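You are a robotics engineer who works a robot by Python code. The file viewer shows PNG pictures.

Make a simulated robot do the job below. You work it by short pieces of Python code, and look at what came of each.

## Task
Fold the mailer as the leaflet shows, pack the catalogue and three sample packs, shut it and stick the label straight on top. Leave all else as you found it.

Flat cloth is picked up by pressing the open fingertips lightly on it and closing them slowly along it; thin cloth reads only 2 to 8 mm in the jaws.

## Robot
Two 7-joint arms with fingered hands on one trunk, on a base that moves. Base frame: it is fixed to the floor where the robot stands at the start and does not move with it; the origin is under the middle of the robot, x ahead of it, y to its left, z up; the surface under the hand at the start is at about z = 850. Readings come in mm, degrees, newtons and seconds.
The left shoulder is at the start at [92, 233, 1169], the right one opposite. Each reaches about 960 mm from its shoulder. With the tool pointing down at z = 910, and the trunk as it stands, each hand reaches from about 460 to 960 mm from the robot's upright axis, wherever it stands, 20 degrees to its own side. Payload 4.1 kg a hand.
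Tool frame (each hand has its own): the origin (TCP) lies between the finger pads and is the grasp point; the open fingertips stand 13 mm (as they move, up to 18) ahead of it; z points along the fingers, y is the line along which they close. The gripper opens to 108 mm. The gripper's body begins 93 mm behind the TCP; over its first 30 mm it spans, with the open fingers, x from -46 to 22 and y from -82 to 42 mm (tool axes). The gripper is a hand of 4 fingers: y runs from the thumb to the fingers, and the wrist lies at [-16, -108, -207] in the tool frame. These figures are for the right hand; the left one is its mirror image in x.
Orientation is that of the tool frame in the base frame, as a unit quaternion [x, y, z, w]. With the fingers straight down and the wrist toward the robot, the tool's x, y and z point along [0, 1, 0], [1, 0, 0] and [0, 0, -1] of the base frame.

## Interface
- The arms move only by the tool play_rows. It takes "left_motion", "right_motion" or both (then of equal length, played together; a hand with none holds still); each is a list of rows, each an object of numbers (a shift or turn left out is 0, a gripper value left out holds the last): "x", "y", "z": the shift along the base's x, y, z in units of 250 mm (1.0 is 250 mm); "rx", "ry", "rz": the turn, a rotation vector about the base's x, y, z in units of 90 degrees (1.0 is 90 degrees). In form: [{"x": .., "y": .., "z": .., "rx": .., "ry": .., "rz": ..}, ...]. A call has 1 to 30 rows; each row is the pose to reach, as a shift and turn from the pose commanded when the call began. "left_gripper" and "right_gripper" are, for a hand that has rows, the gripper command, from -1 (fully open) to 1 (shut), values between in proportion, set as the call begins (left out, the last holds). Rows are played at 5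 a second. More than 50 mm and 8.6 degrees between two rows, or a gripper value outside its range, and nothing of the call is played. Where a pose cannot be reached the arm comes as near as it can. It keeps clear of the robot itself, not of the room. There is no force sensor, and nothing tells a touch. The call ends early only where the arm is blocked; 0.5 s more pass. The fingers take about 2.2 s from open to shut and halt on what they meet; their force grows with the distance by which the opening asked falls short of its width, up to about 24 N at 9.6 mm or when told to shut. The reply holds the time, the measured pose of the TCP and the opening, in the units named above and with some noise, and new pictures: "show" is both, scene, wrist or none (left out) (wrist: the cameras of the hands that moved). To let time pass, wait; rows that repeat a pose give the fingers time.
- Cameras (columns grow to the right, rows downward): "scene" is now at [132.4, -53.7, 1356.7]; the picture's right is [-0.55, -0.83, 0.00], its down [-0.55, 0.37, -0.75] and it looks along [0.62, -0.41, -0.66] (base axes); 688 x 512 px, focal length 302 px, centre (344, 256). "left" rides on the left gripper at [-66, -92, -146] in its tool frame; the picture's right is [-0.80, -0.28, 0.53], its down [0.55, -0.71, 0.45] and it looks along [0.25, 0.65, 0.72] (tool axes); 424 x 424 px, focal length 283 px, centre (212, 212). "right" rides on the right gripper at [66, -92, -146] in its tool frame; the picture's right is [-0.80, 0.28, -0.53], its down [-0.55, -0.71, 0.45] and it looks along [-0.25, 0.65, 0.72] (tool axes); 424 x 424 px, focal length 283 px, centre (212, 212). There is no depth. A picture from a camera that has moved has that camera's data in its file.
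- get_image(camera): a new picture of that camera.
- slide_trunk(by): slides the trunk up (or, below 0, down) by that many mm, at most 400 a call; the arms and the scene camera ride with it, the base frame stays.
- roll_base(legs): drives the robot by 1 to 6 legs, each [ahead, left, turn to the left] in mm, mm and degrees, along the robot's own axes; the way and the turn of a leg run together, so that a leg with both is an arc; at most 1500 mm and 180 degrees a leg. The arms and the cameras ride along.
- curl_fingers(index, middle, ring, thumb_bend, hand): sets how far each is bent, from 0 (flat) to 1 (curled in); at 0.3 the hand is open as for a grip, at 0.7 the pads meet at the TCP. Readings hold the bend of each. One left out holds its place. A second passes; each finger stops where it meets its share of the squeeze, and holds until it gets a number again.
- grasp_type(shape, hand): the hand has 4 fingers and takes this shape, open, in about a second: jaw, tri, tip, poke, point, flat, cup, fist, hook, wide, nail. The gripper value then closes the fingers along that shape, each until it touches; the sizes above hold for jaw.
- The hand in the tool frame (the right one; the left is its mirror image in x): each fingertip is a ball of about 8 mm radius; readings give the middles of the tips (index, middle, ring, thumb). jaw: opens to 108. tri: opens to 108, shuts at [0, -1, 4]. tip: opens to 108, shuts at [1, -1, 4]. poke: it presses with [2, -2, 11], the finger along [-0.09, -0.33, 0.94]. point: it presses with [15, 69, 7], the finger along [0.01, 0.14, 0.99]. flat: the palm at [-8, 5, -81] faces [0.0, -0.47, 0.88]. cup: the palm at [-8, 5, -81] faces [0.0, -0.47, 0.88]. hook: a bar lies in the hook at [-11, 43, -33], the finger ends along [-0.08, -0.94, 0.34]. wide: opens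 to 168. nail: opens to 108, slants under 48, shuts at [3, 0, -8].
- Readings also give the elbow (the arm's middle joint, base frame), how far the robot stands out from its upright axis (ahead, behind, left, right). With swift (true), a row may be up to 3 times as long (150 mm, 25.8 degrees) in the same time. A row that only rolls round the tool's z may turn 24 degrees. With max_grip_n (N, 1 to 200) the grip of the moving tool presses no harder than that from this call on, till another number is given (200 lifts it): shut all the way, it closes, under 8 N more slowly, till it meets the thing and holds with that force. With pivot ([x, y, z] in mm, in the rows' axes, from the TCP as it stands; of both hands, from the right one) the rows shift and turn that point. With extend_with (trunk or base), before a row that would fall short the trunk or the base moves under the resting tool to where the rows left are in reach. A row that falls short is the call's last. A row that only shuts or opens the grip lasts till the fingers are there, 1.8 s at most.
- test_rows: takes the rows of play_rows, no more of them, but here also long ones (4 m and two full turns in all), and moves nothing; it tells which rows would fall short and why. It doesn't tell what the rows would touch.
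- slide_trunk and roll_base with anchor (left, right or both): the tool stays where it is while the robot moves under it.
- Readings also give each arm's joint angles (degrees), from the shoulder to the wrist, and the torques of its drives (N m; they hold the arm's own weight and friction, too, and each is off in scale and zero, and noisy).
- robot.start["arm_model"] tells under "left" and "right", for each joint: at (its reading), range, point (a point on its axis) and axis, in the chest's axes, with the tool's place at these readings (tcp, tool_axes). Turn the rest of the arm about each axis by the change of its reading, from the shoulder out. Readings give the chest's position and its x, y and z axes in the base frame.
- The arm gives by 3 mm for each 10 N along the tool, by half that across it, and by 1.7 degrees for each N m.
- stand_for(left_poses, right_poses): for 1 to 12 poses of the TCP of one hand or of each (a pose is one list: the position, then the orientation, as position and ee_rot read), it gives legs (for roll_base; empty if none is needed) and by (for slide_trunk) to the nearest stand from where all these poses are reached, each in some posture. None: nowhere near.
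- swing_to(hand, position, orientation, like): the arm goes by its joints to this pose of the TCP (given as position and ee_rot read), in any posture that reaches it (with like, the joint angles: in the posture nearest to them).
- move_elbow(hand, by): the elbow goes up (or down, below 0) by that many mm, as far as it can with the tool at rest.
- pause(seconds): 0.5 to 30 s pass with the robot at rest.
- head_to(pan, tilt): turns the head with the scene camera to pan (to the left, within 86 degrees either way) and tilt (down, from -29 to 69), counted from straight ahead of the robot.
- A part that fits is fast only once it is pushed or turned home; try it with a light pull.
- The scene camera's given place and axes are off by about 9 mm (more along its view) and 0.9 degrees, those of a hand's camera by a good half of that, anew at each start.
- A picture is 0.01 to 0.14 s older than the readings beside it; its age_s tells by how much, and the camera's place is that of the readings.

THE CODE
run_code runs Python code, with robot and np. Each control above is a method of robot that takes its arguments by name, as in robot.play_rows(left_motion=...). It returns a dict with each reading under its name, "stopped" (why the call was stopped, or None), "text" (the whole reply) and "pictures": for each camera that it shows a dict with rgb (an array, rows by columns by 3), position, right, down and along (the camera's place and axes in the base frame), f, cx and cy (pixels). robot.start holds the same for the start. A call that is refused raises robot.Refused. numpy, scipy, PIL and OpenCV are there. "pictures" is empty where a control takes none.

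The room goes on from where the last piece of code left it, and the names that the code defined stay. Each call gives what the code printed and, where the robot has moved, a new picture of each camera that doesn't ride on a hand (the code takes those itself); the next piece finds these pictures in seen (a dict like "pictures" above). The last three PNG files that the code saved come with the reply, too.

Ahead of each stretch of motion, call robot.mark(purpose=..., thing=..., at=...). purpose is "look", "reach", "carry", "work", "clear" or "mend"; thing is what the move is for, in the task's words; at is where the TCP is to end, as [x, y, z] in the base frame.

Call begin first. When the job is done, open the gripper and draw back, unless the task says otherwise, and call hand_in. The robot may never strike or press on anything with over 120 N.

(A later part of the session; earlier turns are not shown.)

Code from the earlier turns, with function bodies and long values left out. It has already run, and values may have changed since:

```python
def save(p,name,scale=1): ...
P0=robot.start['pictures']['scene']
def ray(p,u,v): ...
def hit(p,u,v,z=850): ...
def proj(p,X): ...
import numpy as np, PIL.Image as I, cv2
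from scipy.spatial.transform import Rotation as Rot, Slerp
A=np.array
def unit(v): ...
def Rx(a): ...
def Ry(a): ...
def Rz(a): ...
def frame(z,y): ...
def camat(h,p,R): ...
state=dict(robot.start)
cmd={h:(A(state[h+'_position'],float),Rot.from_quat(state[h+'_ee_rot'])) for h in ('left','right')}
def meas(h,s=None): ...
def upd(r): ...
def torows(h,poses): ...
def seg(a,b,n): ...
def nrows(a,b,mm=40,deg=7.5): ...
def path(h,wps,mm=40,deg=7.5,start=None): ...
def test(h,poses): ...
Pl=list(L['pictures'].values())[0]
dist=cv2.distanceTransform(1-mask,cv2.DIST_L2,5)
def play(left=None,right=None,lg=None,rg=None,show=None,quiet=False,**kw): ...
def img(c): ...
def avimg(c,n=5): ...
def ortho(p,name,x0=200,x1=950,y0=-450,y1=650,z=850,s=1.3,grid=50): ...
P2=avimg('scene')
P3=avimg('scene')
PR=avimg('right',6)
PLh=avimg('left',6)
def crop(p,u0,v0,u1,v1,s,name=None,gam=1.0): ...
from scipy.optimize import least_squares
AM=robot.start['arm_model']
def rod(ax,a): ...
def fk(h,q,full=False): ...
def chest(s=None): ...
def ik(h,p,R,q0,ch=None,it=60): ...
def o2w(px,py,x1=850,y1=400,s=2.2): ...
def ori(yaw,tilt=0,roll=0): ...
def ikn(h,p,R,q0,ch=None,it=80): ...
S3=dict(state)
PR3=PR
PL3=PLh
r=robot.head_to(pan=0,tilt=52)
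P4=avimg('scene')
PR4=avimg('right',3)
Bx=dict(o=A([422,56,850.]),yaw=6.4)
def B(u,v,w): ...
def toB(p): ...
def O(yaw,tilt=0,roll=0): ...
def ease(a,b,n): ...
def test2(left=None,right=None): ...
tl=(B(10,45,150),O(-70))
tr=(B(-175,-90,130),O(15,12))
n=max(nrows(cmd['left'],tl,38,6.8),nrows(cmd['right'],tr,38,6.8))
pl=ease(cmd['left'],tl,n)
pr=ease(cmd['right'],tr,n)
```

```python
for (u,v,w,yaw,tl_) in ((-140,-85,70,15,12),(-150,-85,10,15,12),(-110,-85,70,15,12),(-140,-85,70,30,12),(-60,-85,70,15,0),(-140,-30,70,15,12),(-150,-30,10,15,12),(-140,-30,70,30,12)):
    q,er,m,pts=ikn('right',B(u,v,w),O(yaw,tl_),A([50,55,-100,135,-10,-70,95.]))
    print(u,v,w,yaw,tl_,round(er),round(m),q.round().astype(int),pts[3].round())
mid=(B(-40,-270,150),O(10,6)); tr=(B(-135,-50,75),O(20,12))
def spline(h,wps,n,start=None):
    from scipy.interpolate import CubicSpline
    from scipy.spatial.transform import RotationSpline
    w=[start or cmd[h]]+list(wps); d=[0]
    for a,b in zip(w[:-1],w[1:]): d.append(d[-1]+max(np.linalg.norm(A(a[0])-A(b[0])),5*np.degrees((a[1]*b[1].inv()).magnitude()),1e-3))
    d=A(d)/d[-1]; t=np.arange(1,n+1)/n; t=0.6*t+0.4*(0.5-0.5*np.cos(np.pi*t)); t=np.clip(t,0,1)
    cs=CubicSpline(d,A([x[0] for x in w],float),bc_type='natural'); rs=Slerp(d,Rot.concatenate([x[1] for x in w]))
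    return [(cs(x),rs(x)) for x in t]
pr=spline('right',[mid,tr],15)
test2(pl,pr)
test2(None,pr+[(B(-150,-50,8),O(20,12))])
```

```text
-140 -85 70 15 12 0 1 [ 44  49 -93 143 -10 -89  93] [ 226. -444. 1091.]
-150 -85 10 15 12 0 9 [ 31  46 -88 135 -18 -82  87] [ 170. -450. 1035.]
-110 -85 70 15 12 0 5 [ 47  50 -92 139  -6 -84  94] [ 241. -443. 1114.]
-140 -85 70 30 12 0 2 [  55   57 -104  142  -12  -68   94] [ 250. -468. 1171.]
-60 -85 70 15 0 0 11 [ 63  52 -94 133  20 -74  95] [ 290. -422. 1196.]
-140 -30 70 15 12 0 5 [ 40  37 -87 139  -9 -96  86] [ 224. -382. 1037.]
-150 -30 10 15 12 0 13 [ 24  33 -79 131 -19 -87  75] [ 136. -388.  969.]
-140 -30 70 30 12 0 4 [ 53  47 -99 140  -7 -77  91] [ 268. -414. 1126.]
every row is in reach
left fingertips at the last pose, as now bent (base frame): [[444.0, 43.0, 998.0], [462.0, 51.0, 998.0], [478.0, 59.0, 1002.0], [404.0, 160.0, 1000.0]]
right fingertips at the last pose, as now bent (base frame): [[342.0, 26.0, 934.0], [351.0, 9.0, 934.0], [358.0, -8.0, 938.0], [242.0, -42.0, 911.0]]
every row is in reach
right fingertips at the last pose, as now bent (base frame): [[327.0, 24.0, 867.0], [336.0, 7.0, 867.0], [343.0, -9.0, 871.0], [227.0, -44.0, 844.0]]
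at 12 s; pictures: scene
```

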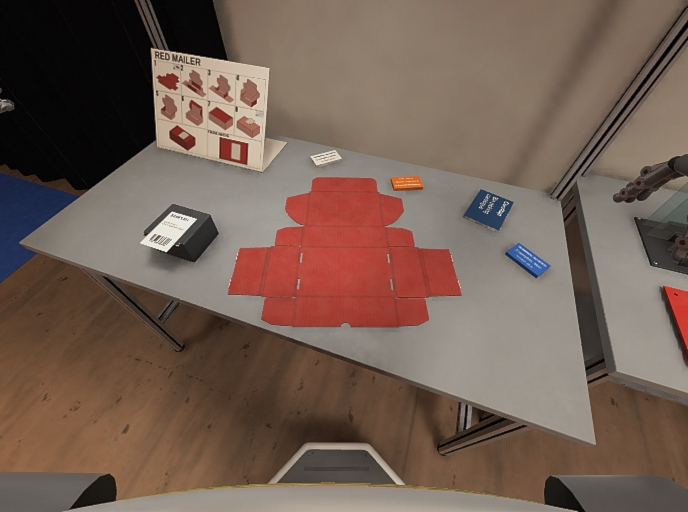

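```python
def G(w,mx=108.): return float(np.clip(1-2*w/mx,-1,1))
robot.mark(purpose="reach",thing="mailer's front wall",at=B(-135,-50,75).round().tolist())
r=robot.grasp_type(shape='nail',hand='right'); upd(r); print(r['right_fingertips'],r['right_bend'])
views=[]
def snap(cams=('left','right','scene'),n=3,tag=''):
    out={}
    for c in cams:
        p=avimg(c,n); p['cam']=c; p['tag']=tag
        if c!='scene': p['tcp']=meas(c); p['tips']=A(state[c+'_fingertips'])
        out[c]=p; views.append(p)
    return out
tl=(B(15,55,110),O(-70)); pl=ease(cmd['left'],tl,16); pr=spline('right',[mid,tr],16)
play(pl[:10],pr[:10],rg=G(44)); V1=snap(tag='in1')
play(pl[10:],pr[10:]); V2=snap(tag='in2')
print(state['right_fingertips'],state['right_bend'])
def sheet(vs,name='a.png',s=1.7,gam=1):
    ims=[crop(v,0,0,v['rgb'].shape[1],v['rgb'].shape[0],s,gam=gam) for v in vs]; I.fromarray(np.hstack(ims)).save(name)
sheet([V1['left'],V1['right']],'a.png'); sheet([V2['left'],V2['right']],'b.png'); save(V2['scene'],'c.png',2)
```

```text
[[-0.4, 60.7, 2.9], [-10.0, -3.5, -49.1], [-27.1, -7.7, -53.6], [-7.3, -61.6, 1.6]] [0.31, 0.92, 0.92, 0.31]
left at [ 394.2  281.7 1061.2] err [-2.7  0.4  5.4] 0.3 w 107.3 q [100.3, 81.5, -122.9, 133.8, 25.5, -26.1, 52.1] elb [72.3, 567.7, 1411.0]
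right at [ 390.6 -157.4  972. ] err [-1.7  0.3 -0.1] 0.3 w 42.8 q [24.1, 59.4, -46.9, 141.8, 18.4, -77.0, 62.8] elb [139.4, -522.4, 1087.4]
left at [428.6 112.2 961. ] err [-2.2 -0.1  1. ] 0.3 w 107.3 q [100.2, 49.0, -126.0, 113.9, 45.2, -6.7, 50.4] elb [234.1, 430.0, 1387.1]
right at [292.7  -9.6 924.5] err [-0.7 -0.9 -0.5] 0.1 w 43.2 q [23.6, 35.2, -69.6, 140.9, -10.0, -89.3, 63.4] elb [139.6, -401.0, 976.8]
[[0.0, 28.9, -6.7], [-9.9, -4.2, -51.0], [-27.6, -8.1, -59.6], [-0.6, -30.4, -9.3]] [0.6, 0.93, 0.95, 0.29]
at 19 s; pictures: scene, a.png, b.png, c.png
```

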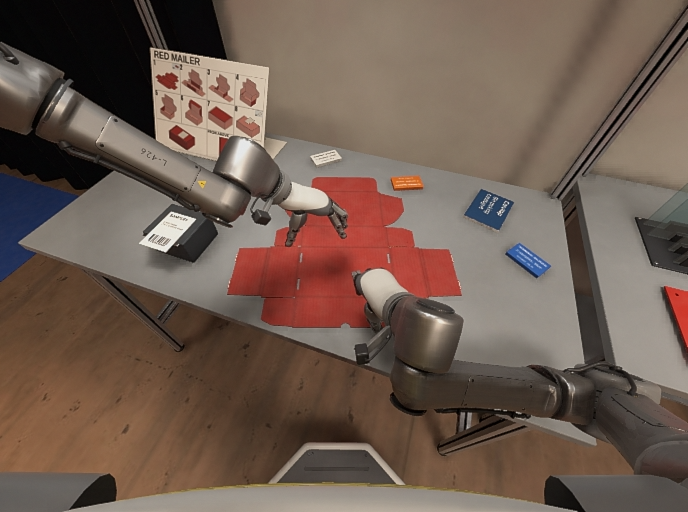

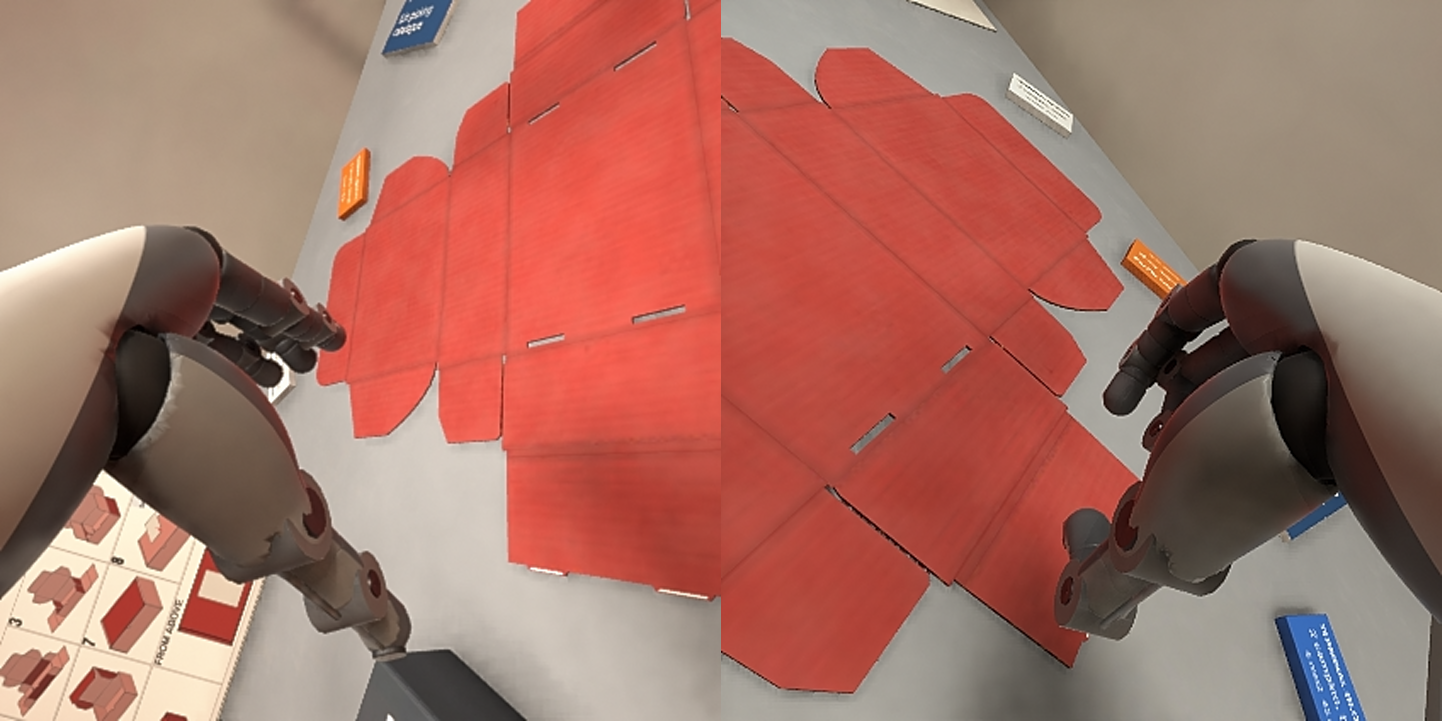

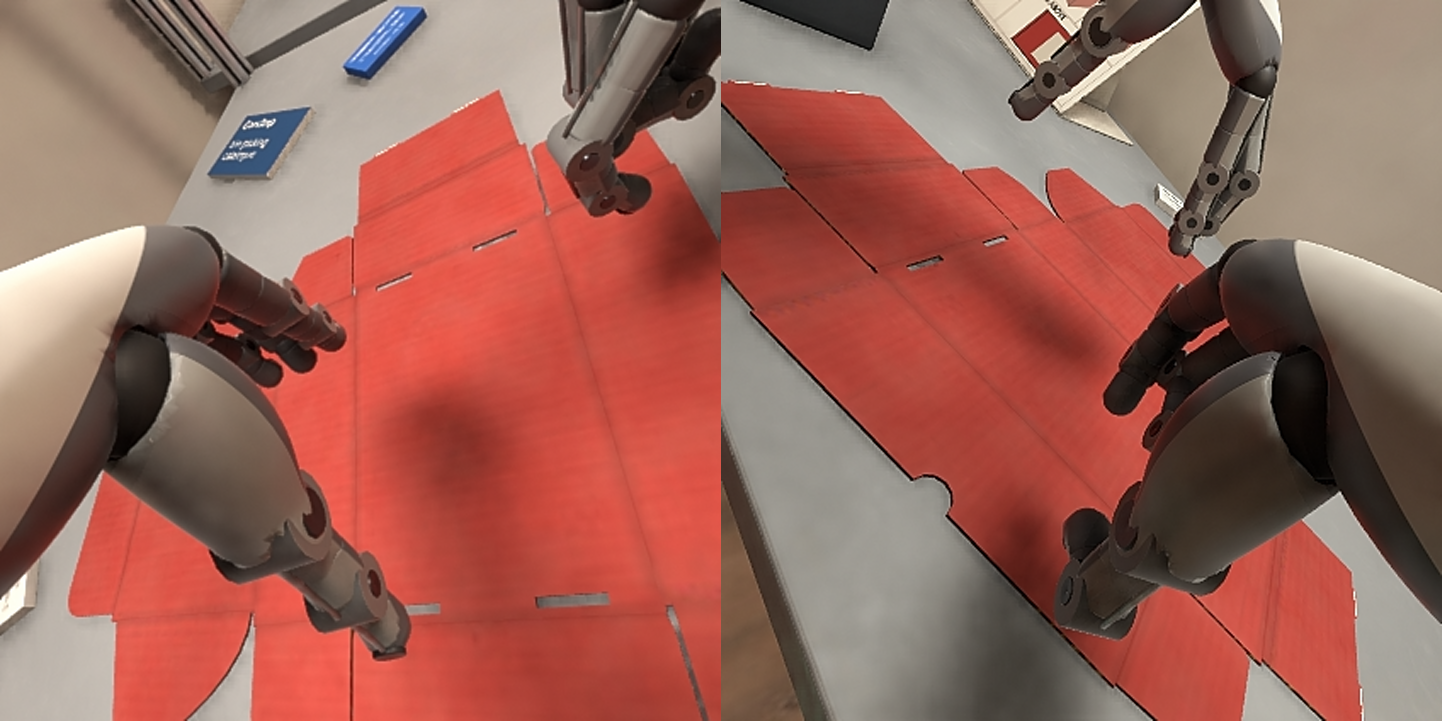

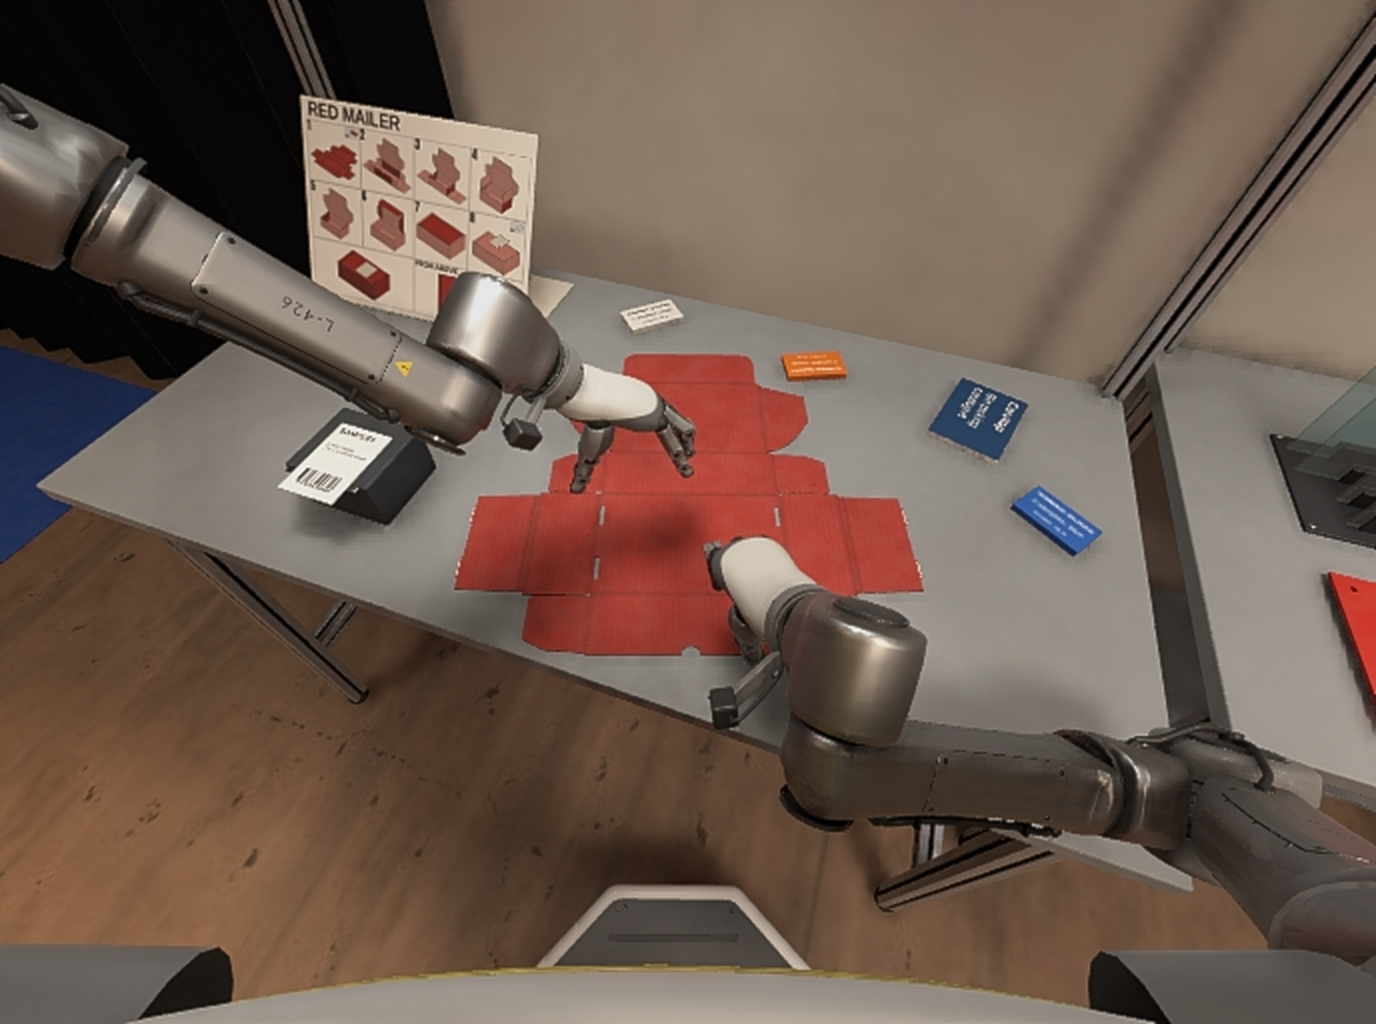

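```python
from scipy.ndimage import map_coordinates
def tagv(p,c): p['cam']=c; return p
cal_views=[tagv(P2,'scene'),tagv(P3,'scene'),tagv(P4,'scene'),tagv(P0,'scene'),tagv(Pl,'left'),tagv(PR4,'right'),V1['left'],V1['right'],V2['left'],V2['right']]
CORR={c:np.zeros(6) for c in ('scene','left','right')}
def cor(p,x=None):
    x=CORR[p['cam']] if x is None else x
    M=np.stack([p['right'],p['down'],p['along']],1).astype(float); U,_,Vt=np.linalg.svd(M); M=U@Vt
    M2=M@Rot.from_rotvec(np.radians(x[3:])).as_matrix(); q=dict(p); q['position']=A(p['position'])+M@x[:3]
    q['right'],q['down'],q['along']=M2.T; return q
# edges of the left half, inside of the board on the right hand of travel is not needed: sign given by outward normal
E=[((-150,18),(-150,108),(-1,0)),((-147.5,122),(-145.5,155),(-1,0)),((-143,165),(-135,182),(-1,1)),((-128,186),(-86,186),(0,1)),
   ((-71.5,205),(-70,268),(-1,0)),((-64,274),(-56,274),(0,1)),((-20,274),(20,274),(0,1)),((70,268),(71.5,205),(1,0)),
   ((86,186),(128,186),(0,1)),((135,182),(143,165),(1,1)),((218,173),(262,174),(0,1)),((269,168),(287,115),(1,0.3)),((302,102),(345,102),(0,1)),((368,80),(368,3),(1,0)),
   ((28,109.5),(52,109.5),(0,1)),((28,114.5),(52,114.5),(0,-1)),((-52,109.5),(-28,109.5),(0,1)),((-52,114.5),(-28,114.5),(0,-1))]
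EP=[]
for a,b,n in E:
    a=A(a,float);b=A(b,float);d=unit(b-a);nn=A([d[1],-d[0]]); nn*=np.sign(nn@A(n)); EP.append((a,b,nn))
def red(p):
    if 'red' not in p:
        x=np.asarray(p['rgb'],np.float32); p['red']=x[...,0]-0.5*(x[...,1]+x[...,2])
    return p['red']
smp=[(i,s,t) for i,(a,b,n) in enumerate(EP) for s in (1,-1) for t in np.linspace(0,1,max(3,int(np.linalg.norm(b-a)/6)))]
SI=A([s[0] for s in smp]);SS=A([s[1] for s in smp]);ST=A([s[2] for s in smp])
EA=A([e[0] for e in EP]);EB=A([e[1] for e in EP]);EN=A([e[2] for e in EP])
def modelpts(pose,off,extra=0):
    o=off.reshape(-1,2); uv=EA[SI]*(1-ST[:,None])+EB[SI]*ST[:,None]+EN[SI]*(o[SI,0]*(1-ST)+o[SI,1]*ST+extra)[:,None]
    uv[:,1]*=SS; return Rz(pose[3]).apply(np.c_[uv,np.zeros(len(uv))])+pose[:3]
def detect(p,pose,off,rad):
    c=cor(p); X=modelpts(pose,off); u0=proj(c,X); un=proj(c,modelpts(pose,off,1.0))-u0
    tg=(EB-EA)[SI].copy(); tg[:,1]*=SS; tg=Rz(pose[3]).apply(np.c_[tg,np.zeros(len(tg))]); tg/=np.linalg.norm(tg,axis=1)[:,None]
    ut=proj(c,X+tg)-u0; nrm=np.c_[ut[:,1],-ut[:,0]]; nrm/=np.linalg.norm(nrm,axis=1)[:,None]; nrm*=np.sign((nrm*un).sum(1))[:,None]
    s=np.arange(-rad-2,rad+2.01,0.25); Q=u0[:,None]+nrm[:,None]*s[None,:,None]; Hh,Ww=red(p).shape
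    ok=(Q[...,0].min(1)>2)&(Q[...,0].max(1)<Ww-2)&(Q[...,1].min(1)>2)&(Q[...,1].max(1)<Hh-2)&((X-c['position'])@c['along']>30)
    pr_=map_coordinates(red(p),[Q[...,1]-0.5,Q[...,0]-0.5],order=1,mode='nearest')
    g=pr_[:,:-8]-pr_[:,8:]; k=g.argmax(1); ok&=(g.max(1)>45)&(k>0)&(k<g.shape[1]-1)
    pos=np.zeros(len(k))
    for j in np.where(ok)[0]:
        w=np.clip(pr_[j,k[j]:k[j]+8]-pr_[j,k[j]+1:k[j]+9],0,None); pos[j]=(w*(s[k[j]:k[j]+8]+0.125)).sum()/w.sum()
        if p['cam']!='scene':
            uu_,vv_=u0[j]
            if p['cam']=='right': uu_=424-uu_
            if dist[int(vv_),int(np.clip(uu_,0,423))]<10: ok[j]=False
    return ok,u0+nrm*pos[:,None],nrm
pose=A([422,56,852,6.4]); off=np.zeros(2*len(EP))
tipobs=[(PR3,'right',S3,A([[227.5,204.2],[245,215.8],[265.8,225]])),(PL3,'left',S3,A([[194.7,198.7],[177.5,210.5],[157.5,220]]))]
nv=len(cal_views); dv=np.zeros((nv,6))
for rad in (9,6,3,2):
    det=[]
    for p,d in zip(cal_views,dv):
        c_=p['cam']; keep=CORR[c_].copy(); CORR[c_]=keep+d; det.append(detect(p,pose,off,rad)); CORR[c_]=keep
    def res(x):
        cs=dict(scene=x[4:10],left=x[10:16],right=x[16:22]); of=x[22:22+len(off)]; d=x[22+len(off):].reshape(nv,6); X=modelpts(x[:4],of); out=[]
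        for i,(p,(ok,uo,nr)) in enumerate(zip(cal_views,det)):
            out.append(((proj(cor(p,cs[p['cam']]+d[i]),X[ok])-uo[ok])*nr[ok]).sum(1)/1.0)
        for p,h,s,uo in tipobs:
            p['cam']=h; pp,RR=meas(h,s); out.append((proj(cor(p,cs[h]),pp+RR.apply(A(s[h+'_fingertips'])[:3]))-uo).ravel()/1.5)
        out+= [cs['scene']/A([6,6,8,.7,.7,.7]),cs['left']/A([3.5,3.5,4.5,.4,.4,.4]),cs['right']/A([3.5,3.5,4.5,.4,.4,.4]),of/4,(d/A([.5,.5,.5,.07,.07,.07])).ravel()]
        return np.concatenate(out)
    x=np.r_[pose,CORR['scene'],CORR['left'],CORR['right'],off,dv.ravel()]
    sol=least_squares(res,x,loss='soft_l1',f_scale=1.0,max_nfev=25); x=sol.x
    pose=x[:4];CORR.update(scene=x[4:10],left=x[10:16],right=x[16:22]);off=x[22:22+len(off)];dv=x[22+len(off):].reshape(nv,6)
    print(rad,pose.round(2),[d[0].sum() for d in det],np.median(np.abs(sol.fun)).round(2))
print({k:v.round(2) for k,v in CORR.items()}); print(off.reshape(-1,2).round(1).tolist()); print(dv.round(2))
cov=np.linalg.inv(sol.jac.T@sol.jac); print(np.sqrt(np.diag(cov))[:22].round(2))
```

```text
9 [425.84  45.46 853.07   7.01] [np.int64(225), np.int64(235), np.int64(224), np.int64(119), np.int64(17), np.int64(41), np.int64(79), np.int64(83), np.int64(46), np.int64(86)] 0.18
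6 [425.57  43.78 853.74   7.16] [np.int64(237), np.int64(236), np.int64(225), np.int64(144), np.int64(30), np.int64(66), np.int64(107), np.int64(102), np.int64(78), np.int64(112)] 0.13
3 [425.72  43.81 853.72   7.17] [np.int64(240), np.int64(236), np.int64(224), np.int64(144), np.int64(29), np.int64(66), np.int64(106), np.int64(105), np.int64(75), np.int64(116)] 0.16
2 [425.74  43.79 853.7    7.17] [np.int64(239), np.int64(236), np.int64(224), np.int64(144), np.int64(31), np.int64(67), np.int64(105), np.int64(105), np.int64(75), np.int64(116)] 0.17
{'scene': array([  2.7 ,  -4.8 , -11.  ,  -0.04,   0.74,  -0.77]), 'left': array([ 5.36,  0.19, -7.36, -0.29,  0.03,  0.27]), 'right': array([-5.15, -4.49, -3.93, -0.14,  0.18,  0.22])}
[[2.7, 2.8], [3.0, 2.7], [3.6, 3.1], [2.9, 2.8], [2.1, 1.1], [4.2, 4.5], [4.2, 4.4], [0.5, 1.1], [2.8, 2.8], [2.6, 3.3], [3.1, 2.5], [4.5, 5.3], [2.7, 2.1], [3.5, 3.7], [1.3, 1.4], [-1.8, -2.1], [1.7, 1.7], [-1.6, -1.6]]
[[ 0.16  0.22 -0.22 -0.05  0.02 -0.01]
 [ 0.09 -0.14 -0.1   0.03  0.01 -0.01]
 [ 0.09 -0.08  0.08  0.    0.02  0.  ]
 [-0.4  -0.01  0.21  0.01 -0.05  0.01]
 [ 0.1   0.17 -0.15 -0.02  0.02  0.02]
 [ 0.01  0.06 -0.04  0.01 -0.01 -0.01]
 [-0.07 -0.    0.31 -0.03 -0.03 -0.01]
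 [-0.66 -0.3   0.2   0.   -0.03  0.  ]
 [ 0.11 -0.28 -0.15  0.05  0.02  0.01]
 [ 0.03 -0.09 -0.16  0.01  0.01  0.02]]
[1.57 0.56 0.96 0.09 0.95 1.19 1.25 0.1  0.08 0.08 0.85 0.74 1.06 0.11
 0.13 0.09 0.82 0.73 1.12 0.09 0.1  0.08]
at 19 s; pictures: none, as the robot has not moved
```

```python
Bx=dict(o=A([425.7,43.8,851.]),yaw=7.17)
def orthoB(p,name=None,u0=-170,u1=390,v0=-300,v1=300,w=2.7,s=2.4,grid=50):
    c=cor(p); us=u1-np.arange(int((u1-u0)*s))/s; vs=v1-np.arange(int((v1-v0)*s))/s
    U,V=np.meshgrid(us,vs,indexing='ij'); X=Bx['o']+Rz(Bx['yaw']).apply(np.stack([U,V,np.full_like(U,w)],-1).reshape(-1,3))
    uv=proj(c,X).reshape(U.shape+(2,)).astype(np.float32); uv[((X-c['position'])@c['along']).reshape(U.shape)<10]=-9
    o=cv2.remap(np.asarray(p['rgb'],np.float32),uv[...,0]-0.5,uv[...,1]-0.5,cv2.INTER_CUBIC); o=np.clip(o,0,255).astype('uint8').copy()
    if grid:
        for x in range(int(np.ceil(u0/grid))*grid,u1,grid):
            cv2.putText(o,str(x),(0,int((u1-x)*s)),0,0.4,(255,255,0),1)
            for y in range(int(np.ceil(v0/grid))*grid,v1,grid): cv2.drawMarker(o,(int((v1-y)*s),int((u1-x)*s)),(0,255,255),0,5)
        for y in range(int(np.ceil(v0/grid))*grid,v1,grid): cv2.putText(o,str(y),(int((v1-y)*s)-10,10),0,0.4,(255,255,0),1)
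    if name: I.fromarray(o).save(name)
    return o
orthoB(V1['left'],'a.png',u0=-20,u1=390,v0=60,v1=300,s=3.2,grid=20)
orthoB(V1['right'],'b.png',u0=-160,u1=170,v0=-290,v1=-60,s=4,grid=20)
a=crop(V2['left'],300,40,420,160,6,gam=0.7); b=crop(V2['right'],170,270,290,390,6,gam=0.6); I.fromarray(np.hstack([a,b])).save('c.png')
```

```text
at 19 s; pictures: a.png, b.png, c.png
```

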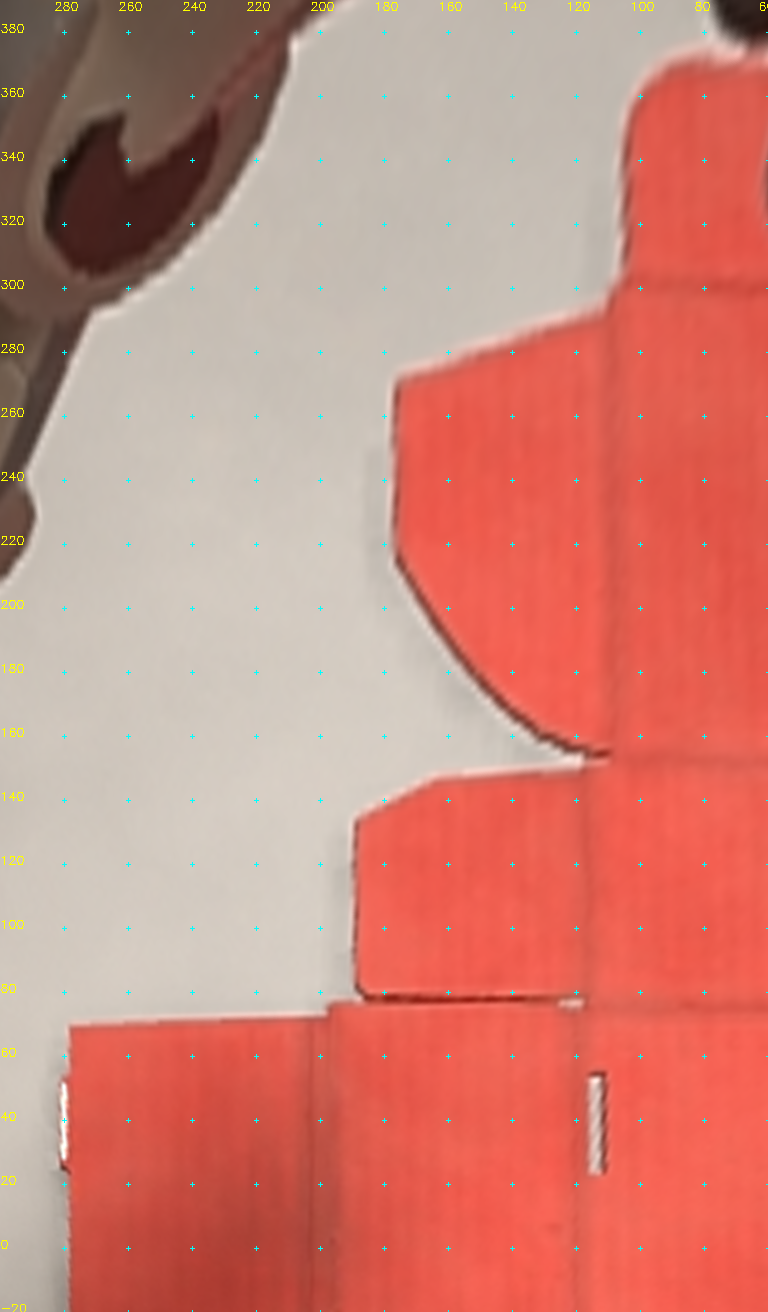

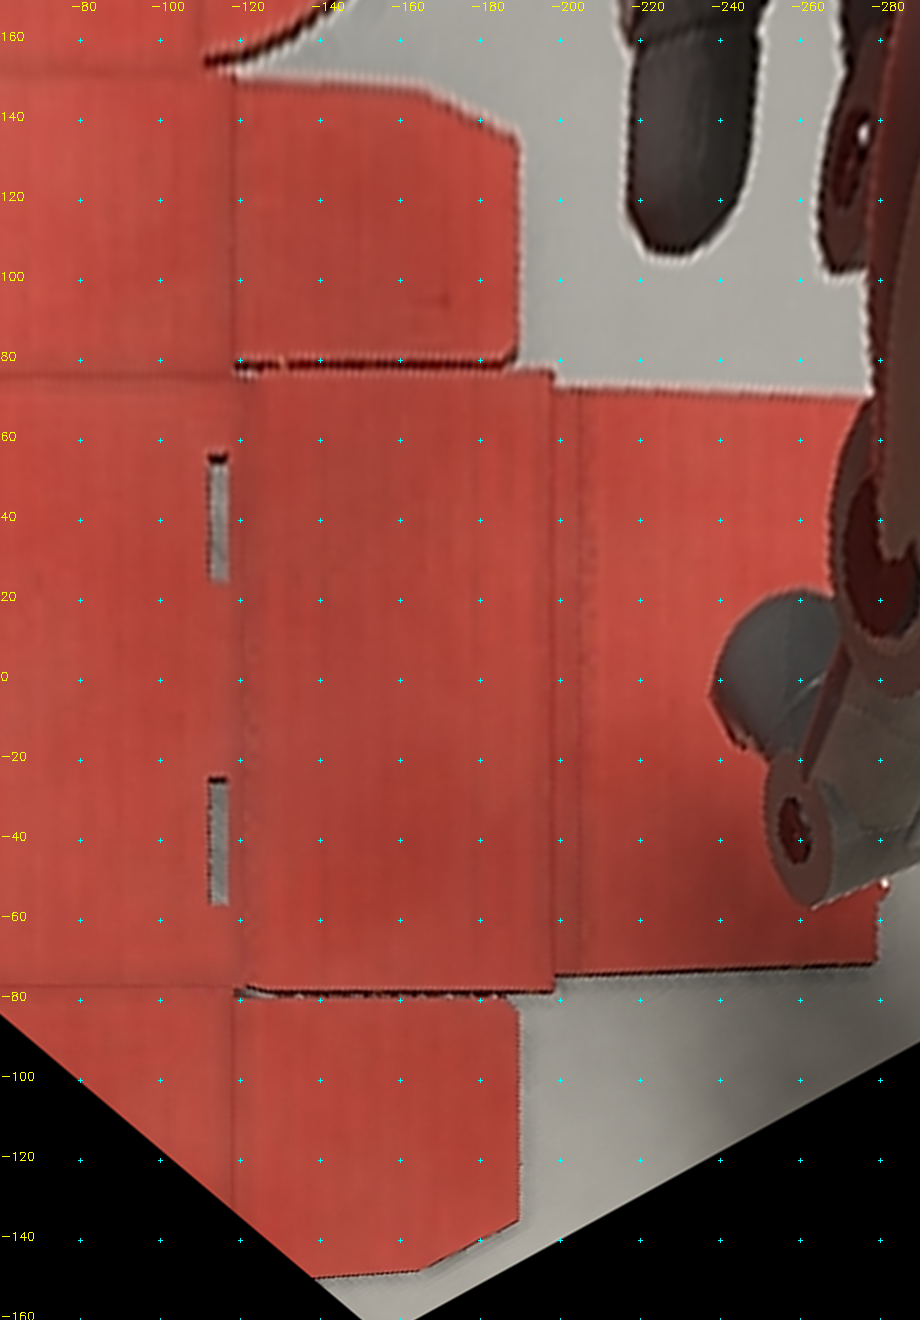

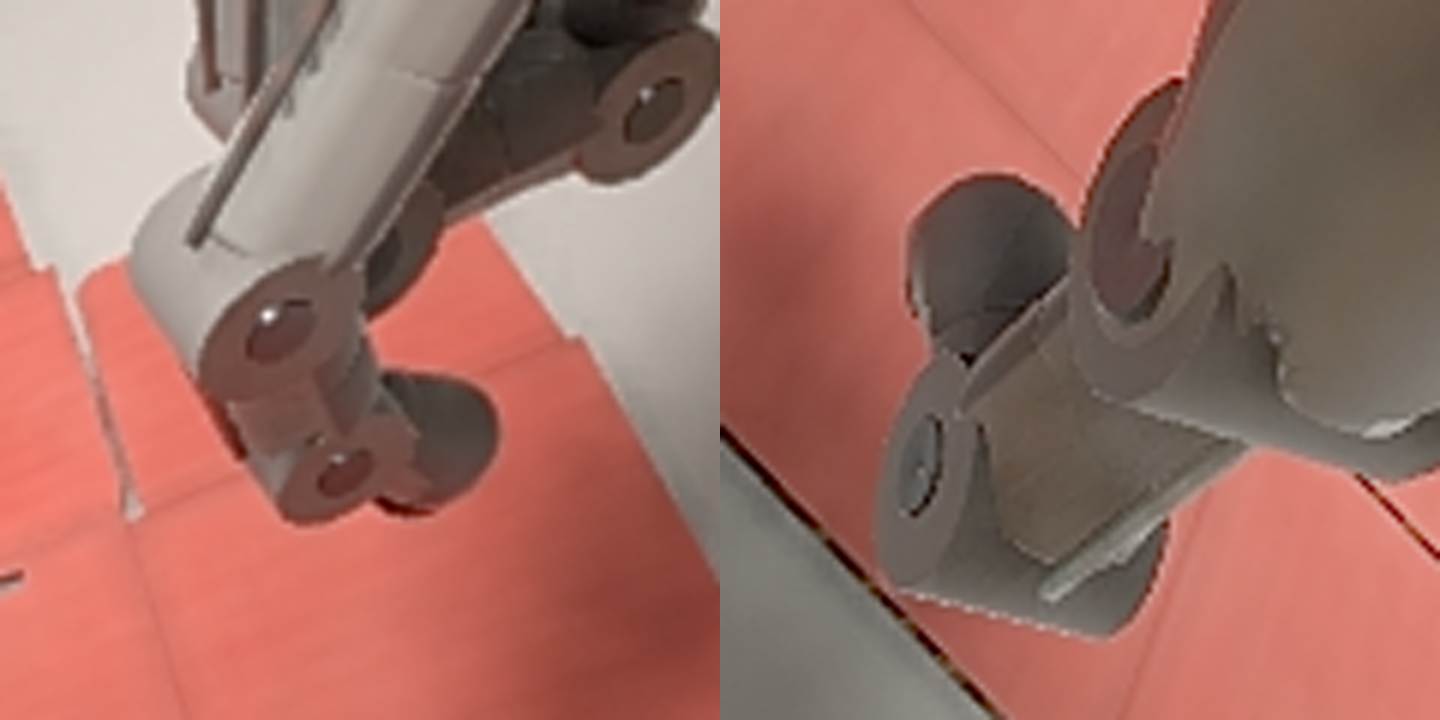

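```python
TH=2.0
def Tr(R=None,t=(0,0,0)):
    M=np.eye(4); M[:3,:3]=np.eye(3) if R is None else R.as_matrix(); M[:3,3]=t; return M
def hinge(pt,ax,a):
    R=Rot.from_rotvec(A(ax,float)*np.radians(a)); pt=A(pt,float); return Tr(R,pt-R.apply(pt))
HZ=1.7
def panels(an):
    g=lambda k:an.get(k,0); out={}
    out['base']=(np.eye(4),[(-76.3,-120.5),(76.3,-120.5),(76.3,120.5),(-76.3,120.5)])
    F=hinge((-76.3,0,HZ),(0,1,0),g('F')); K=hinge((76.3,0,HZ),(0,-1,0),g('K')); Ld=K@hinge((152.5,0,HZ),(0,-1,0),g('lid')); Tk=Ld@hinge((301,0,HZ),(0,-1,0),g('tuck'))
    out['F']=(F,[(-76.3,-117.5),(-152.8,-117.5),(-152.8,-11),(-143,-6),(-143,6),(-152.8,11),(-152.8,117.5),(-76.3,117.5)]); out['K']=(K,[(76.3,-117.5),(152.5,-117.5),(152.5,117.5),(76.3,117.5)])
    out['lid']=(Ld,[(152.5,-109.5),(301,-109.5),(301,109.5),(152.5,109.5)]); out['tuck']=(Tk,[(301,-105),(355,-103),(367,-97),(371,-86),(371,86),(367,97),(355,103),(301,105)])
    for s,n in ((1,'L'),(-1,'R')):
        m=lambda P:[(a,b*s) for a,b in P]; ax=(s,0,0)
        out['eF'+n]=(F@hinge((0,117.5*s,HZ),ax,g('eF'+n)),m([(-79,117.5),(-79.5,186),(-83,189.5),(-135.5,189.5),(-147.5,165),(-150,117.5)]))
        out['eK'+n]=(K@hinge((0,117.5*s,HZ),ax,g('eK'+n)),m([(79,117.5),(79.5,186),(83,189.5),(135,189.5),(147,165),(150,117.5)]))
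        S=hinge((0,120.5*s,HZ),ax,g('S'+n)); T_=S@hinge((0,198*s,HZ),ax,g('T'+n)); In=T_@hinge((0,205*s,HZ),ax,g('I'+n))
        out['S'+n]=(S,m([(-77,120.5),(-77,198),(77,198),(77,120.5)])); out['T'+n]=(T_,m([(-73,198),(-73,205),(73,205),(73,198)]))
        out['I'+n]=(In,m([(-73,205),(-70.5,278.5),(-54,278.5),(-53,281.5),(-26,281.5),(-25,278.5),(25,278.5),(26,281.5),(53,281.5),(54,278.5),(70.5,278.5),(73,205)]))
        out['W'+n]=(Ld@hinge((0,109.5*s,HZ),ax,g('W'+n)),m([(155,109.5),(158,125),(167,140),(186,158),(216,177),(271,177),(291,109.5)]))
    return out
def ppt(an,name,u,v,w=HZ): return (panels(an)[name][0]@A([u,v,w,1]))[:3]
def overlay(p,an,s=2,box=None,gam=1,marks=(),only=None):
    c=cor(p); H_,W_=p['rgb'].shape[:2]; u0,v0,u1,v1=box or (0,0,W_,H_); o=crop(p,u0,v0,u1,v1,s,gam=gam).copy()
    for k,(M,P) in (panels(an).items() if an is not None else []):
        if only and k not in only: continue
        X=A([B(*(M@A([a,b,HZ,1]))[:3]) for a,b in P])
        for a,b in zip(X,np.roll(X,-1,0)):
            Y=a+(b-a)*np.linspace(0,1,12)[:,None]; Y=Y[(Y-c['position'])@c['along']>25]
            if len(Y)>1: cv2.polylines(o,[np.round(((proj(c,Y)-[u0,v0])*s-0.5)*8).astype(np.int32)],False,(0,255,255),1,cv2.LINE_AA,3)
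    for X in marks:
        q=(proj(c,X)-[u0,v0])*s; cv2.drawMarker(o,(int(q[0]),int(q[1])),(0,255,0),0,9)
    return o
def show(ims,name='a.png'):
    h=max(i.shape[0] for i in ims); I.fromarray(np.hstack([np.pad(i,((0,h-i.shape[0]),(0,0),(0,0))) for i in ims])).save(name)
def tipsB(h):
    p,Rr=meas(h); return A([toB(x) for x in p+Rr.apply(A(state[h+'_fingertips']))])
def at(pt,R,loc): return (B(*pt)-R.apply(loc),R)
THN=A([-0.6,-30.4,-9.3])
def elbows(h,pose,q0=None):
    q=A(q0 if q0 is not None else state[h+'_joint angles'],float); q,er=ik(h,pose[0],pose[1],q); c,C=chest(); rg=A(AM[h]['range']); out=[]
    for sg in (1,-1):
        qq=q.copy(); prev=None
        for k in range(40):
            P,Rm,pts,axs=fk(h,qq,True); J=np.vstack([np.cross(axs,P-pts).T,200*axs.T]); nv_=np.linalg.svd(J)[2][-1]
            nv_*= (np.sign(nv_@prev) if prev is not None else sg); prev=nv_
            qn,er=ik(h,pose[0],pose[1],qq+nv_*6,it=5)
            if er>1.5 or np.linalg.norm(qn-qq)<2: break
            qq=qn; out.append(((c+C@fk(h,qq,True)[2][3]).round(),qq.round().astype(int)))
    out.sort(key=lambda x:x[0][2]); return out
for v,yaw in ((-50,10),(-90,0),(-90,-10),(-90,10)):
    o=elbows('right',at((-170,v,10),O(yaw,10),THN)); print(v,yaw,[ (x[0].tolist(),x[1].tolist()) for x in o[-1:]+o[len(o)*2//3:len(o)*2//3+1]])
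show([overlay(V2['left'],{},1.7),overlay(V2['right'],{},1.7)])
```

```text
-50 10 [([358.0, -225.0, 1273.0], [89, 25, -144, 134, 0, -86, 154]), ([260.0, -394.0, 1087.0], [49, 42, -104, 133, -10, -90, 106])]
-90 0 [([356.0, -262.0, 1262.0], [86, 30, -144, 136, 3, -91, 157]), ([251.0, -416.0, 1094.0], [48, 45, -104, 135, -9, -96, 113])]
-90 -10 [([358.0, -230.0, 1269.0], [88, 26, -143, 137, 14, -95, 167]), ([259.0, -396.0, 1086.0], [49, 42, -104, 135, -5, -105, 121])]
-90 10 [([351.0, -295.0, 1259.0], [84, 35, -144, 135, -7, -85, 147]), ([227.0, -442.0, 1088.0], [44, 49, -99, 135, -13, -85, 101])]
at 19 s; pictures: a.png
```

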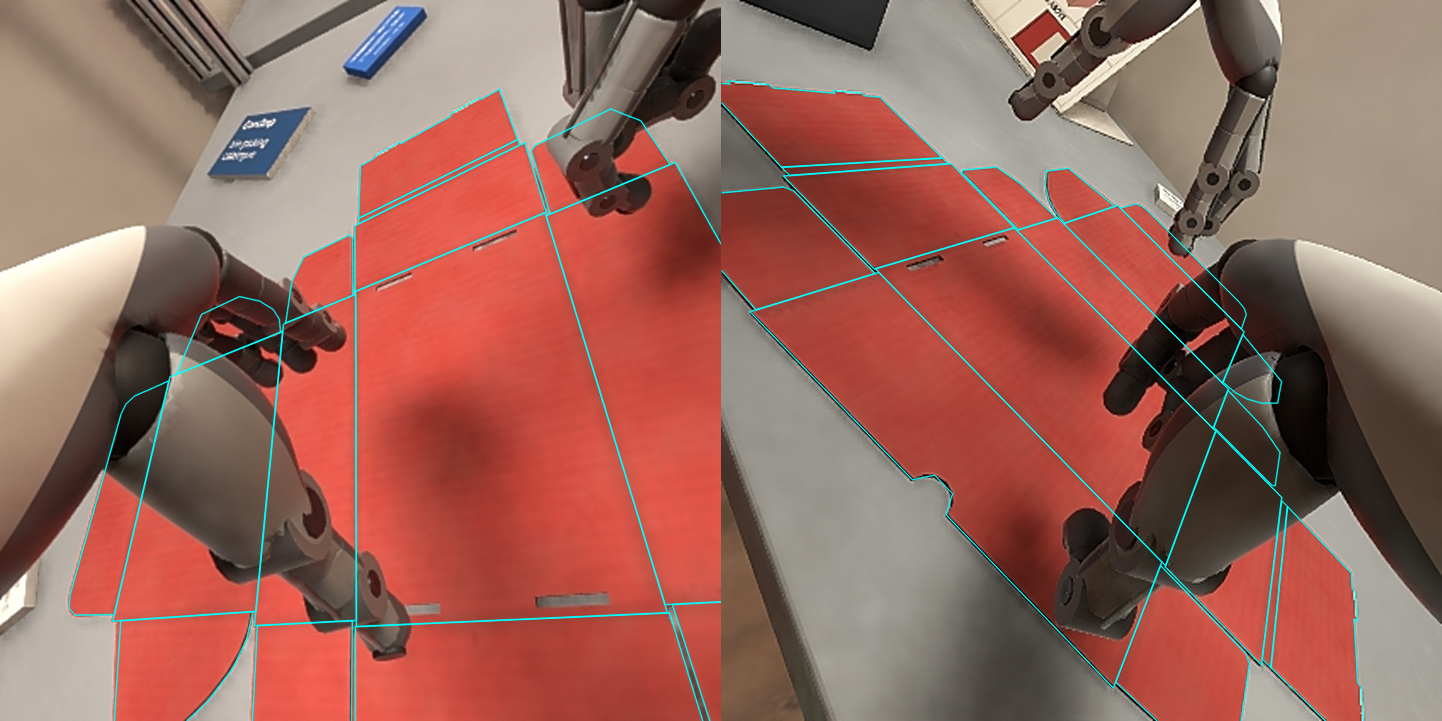

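```python
robot.mark(purpose="reach",thing="mailer's base and front wall",at=B(-140,-80,20).round().tolist())
r=robot.move_elbow(hand='right',by=150); upd(r); print(r['right_elbow'],r['right_joint angles'],r['stopped'],r['right_position'])
RF=O(0,10)
hl=(B(-8,50,18),O(-80,1)); t1=at((-168,-80,16),RF,THN)
pl=ease(cmd['left'],hl,7); pr=ease(cmd['right'],t1,7)
test2(pl,pr)
```

```text
[273.4, -407.1, 1118.3] [53.9, 45.8, -100.8, 142.2, -7.7, -88.0, 98.1] None [293.1, -9.5, 924.3]
every row is in reach
left fingertips at the last pose, as now bent (base frame): [[419.0, 31.0, 868.0], [437.0, 36.0, 868.0], [455.0, 41.0, 872.0], [398.0, 153.0, 868.0]]
right fingertips at the last pose, as now bent (base frame): [[326.0, -49.0, 875.0], [287.0, -64.0, 913.0], [284.0, -82.0, 920.0], [268.0, -58.0, 867.0]]
at 20 s; pictures: scene
```

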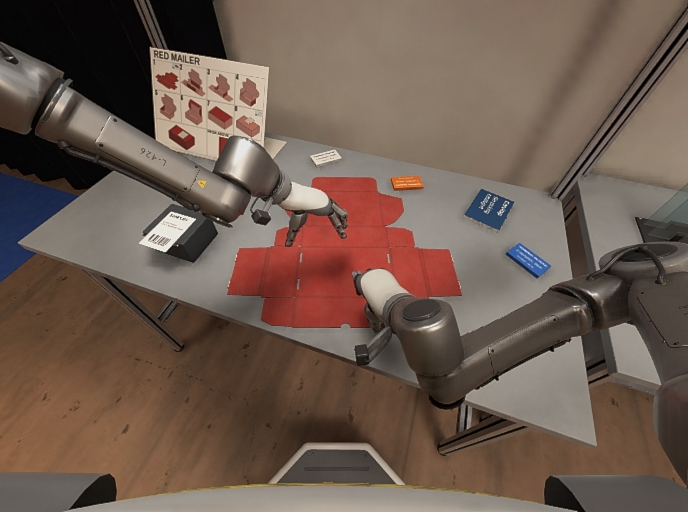

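```python
def rep(hs=('left','right')):
    for h in hs:
        p,Rr=meas(h); print(h,'tcpB',toB(p).round(1),'err',(toB(p)-toB(cmd[h][0])).round(1),'rot',(Rz(-Bx['yaw']).apply((Rr*cmd[h][1].inv()).as_rotvec(degrees=True))).round(1),'w',state[h+'_gripper_width'],'tipsB',tipsB(h).round(1).tolist(),'\n    loc',state[h+'_fingertips'],'tq',state[h+'_joint torques'],'elb',state[h+'_elbow'])
play(pl,pr,quiet=True); rep()
play([(B(-8,50,14),hl[1]),(B(-8,50,11),hl[1])],[at((-168,-80,13),RF,THN),at((-168,-80,10.5),RF,THN)],quiet=True); rep()
V=snap(n=2); show([overlay(V['left'],{},1.7),overlay(V['right'],None,1.7,gam=0.7)])
```

```text
left tcpB [-8.4 50.7 20.2] err [-0.4  0.7  2.2] rot [-0.   0.3  0.3] w 107.3 tipsB [[-6.1, -11.0, 17.1], [11.7, -8.4, 16.7], [30.9, -5.3, 21.3], [-12.5, 111.7, 16.8]] 
    loc [[-8.8, 61.1, 4.2], [9.2, 61.7, 4.5], [28.6, 62.2, -0.1], [6.9, -60.7, 2.3]] tq [34.04, 5.67, 6.79, 3.72, -0.66, 0.68, -0.32] elb [253.4, 420.1, 1304.7]
right tcpB [-138.   -80.1   11.5] err [-1.5 -0.7 -0.6] rot [ 0.  -0.2  0.1] w 43.2 tipsB [[-110.7, -80.1, 23.2], [-151.2, -90.0, 60.9], [-156.5, -107.7, 68.7], [-169.5, -80.7, 15.2]] 
    loc [[0.0, 28.9, -6.7], [-9.9, -4.2, -51.0], [-27.6, -8.1, -59.6], [-0.6, -30.4, -9.3]] tq [13.29, 6.54, 6.22, 7.23, -1.42, -0.3, -0.06] elb [238.1, -411.8, 1069.4]
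left tcpB [-10.1  50.1  13.5] err [-2.1  0.1  2.5] rot [-0.2  0.3  0.3] w 107.6 tipsB [[-7.8, -11.7, 10.5], [10.0, -9.1, 10.2], [29.2, -6.0, 14.7], [-14.2, 111.0, 10.0]] 
    loc [[-8.8, 61.1, 4.2], [9.2, 61.7, 4.5], [28.6, 62.2, -0.1], [6.9, -60.7, 2.3]] tq [32.53, 4.7, 5.96, 4.18, -0.67, 0.54, -0.25] elb [252.5, 425.2, 1295.5]
right tcpB [-137.2  -80.4    6.3] err [-0.8 -1.  -0.3] rot [ 0.  -0.2  0.1] w 43.2 tipsB [[-110.0, -80.4, 18.0], [-150.4, -90.3, 55.7], [-155.7, -108.0, 63.5], [-168.8, -81.0, 10.0]] 
    loc [[0.0, 28.9, -6.7], [-9.9, -4.2, -51.0], [-27.6, -8.1, -59.6], [-0.6, -30.4, -9.3]] tq [13.68, 7.68, 5.89, 7.7, -1.58, -0.42, -0.1] elb [238.1, -414.4, 1073.4]
at 23 s; pictures: scene, a.png
```

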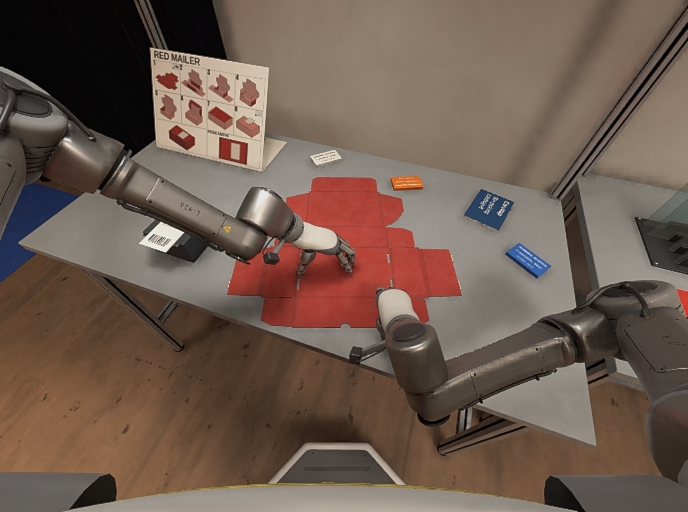

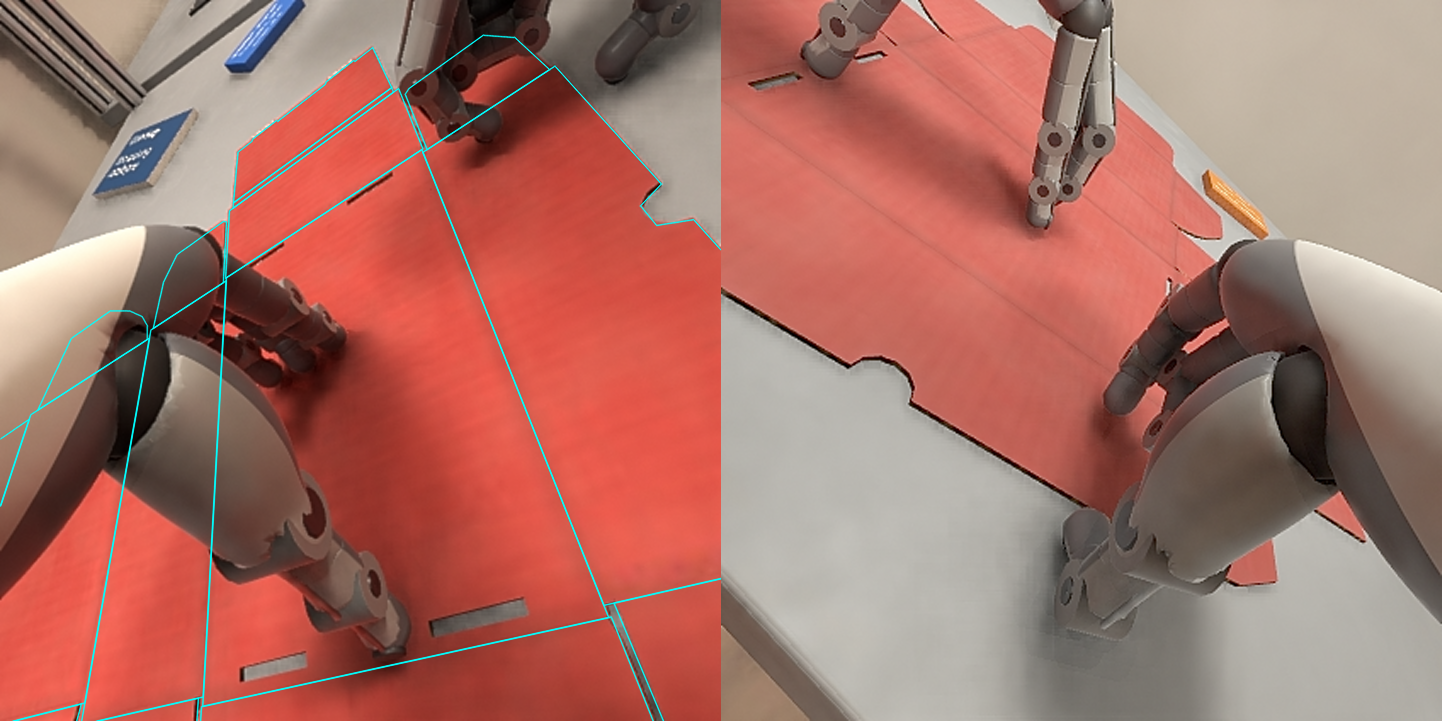

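```python
play([(B(-8,50,8.5),hl[1])],[at((-167,-80,8),RF,THN)],quiet=True); rep()
V=snap(('left','right'),n=2); show([overlay(V['left'],None,6,(300,0,424,110),gam=0.7),overlay(V['right'],None,6,(160,270,280,390),gam=0.7)])
```

```text
left tcpB [-8.8 50.6 12.8] err [-0.8  0.6  4.3] rot [-0.2  0.   0.3] w 107.5 tipsB [[-6.5, -11.2, 9.8], [11.4, -8.5, 9.5], [30.5, -5.5, 14.1], [-12.8, 111.5, 9.3]] 
    loc [[-8.8, 61.1, 4.2], [9.2, 61.7, 4.5], [28.6, 62.2, -0.1], [6.9, -60.7, 2.3]] tq [29.45, 4.36, 4.66, 3.44, -0.51, 0.02, -0.34] elb [254.4, 423.6, 1294.9]
right tcpB [-137.2  -80.     5.4] err [-1.7 -0.6  1.3] rot [-0.2 -0.1  0.2] w 43.0 tipsB [[-109.9, -79.9, 17.1], [-150.2, -89.8, 54.9], [-155.5, -107.5, 62.7], [-168.7, -80.7, 9.2]] 
    loc [[0.0, 28.9, -6.7], [-9.9, -4.2, -51.0], [-27.6, -8.1, -59.6], [-0.6, -30.4, -9.3]] tq [12.81, 7.14, 5.21, 6.94, -1.17, -0.18, -0.1] elb [238.3, -412.8, 1071.2]
at 24 s; pictures: scene, a.png
```

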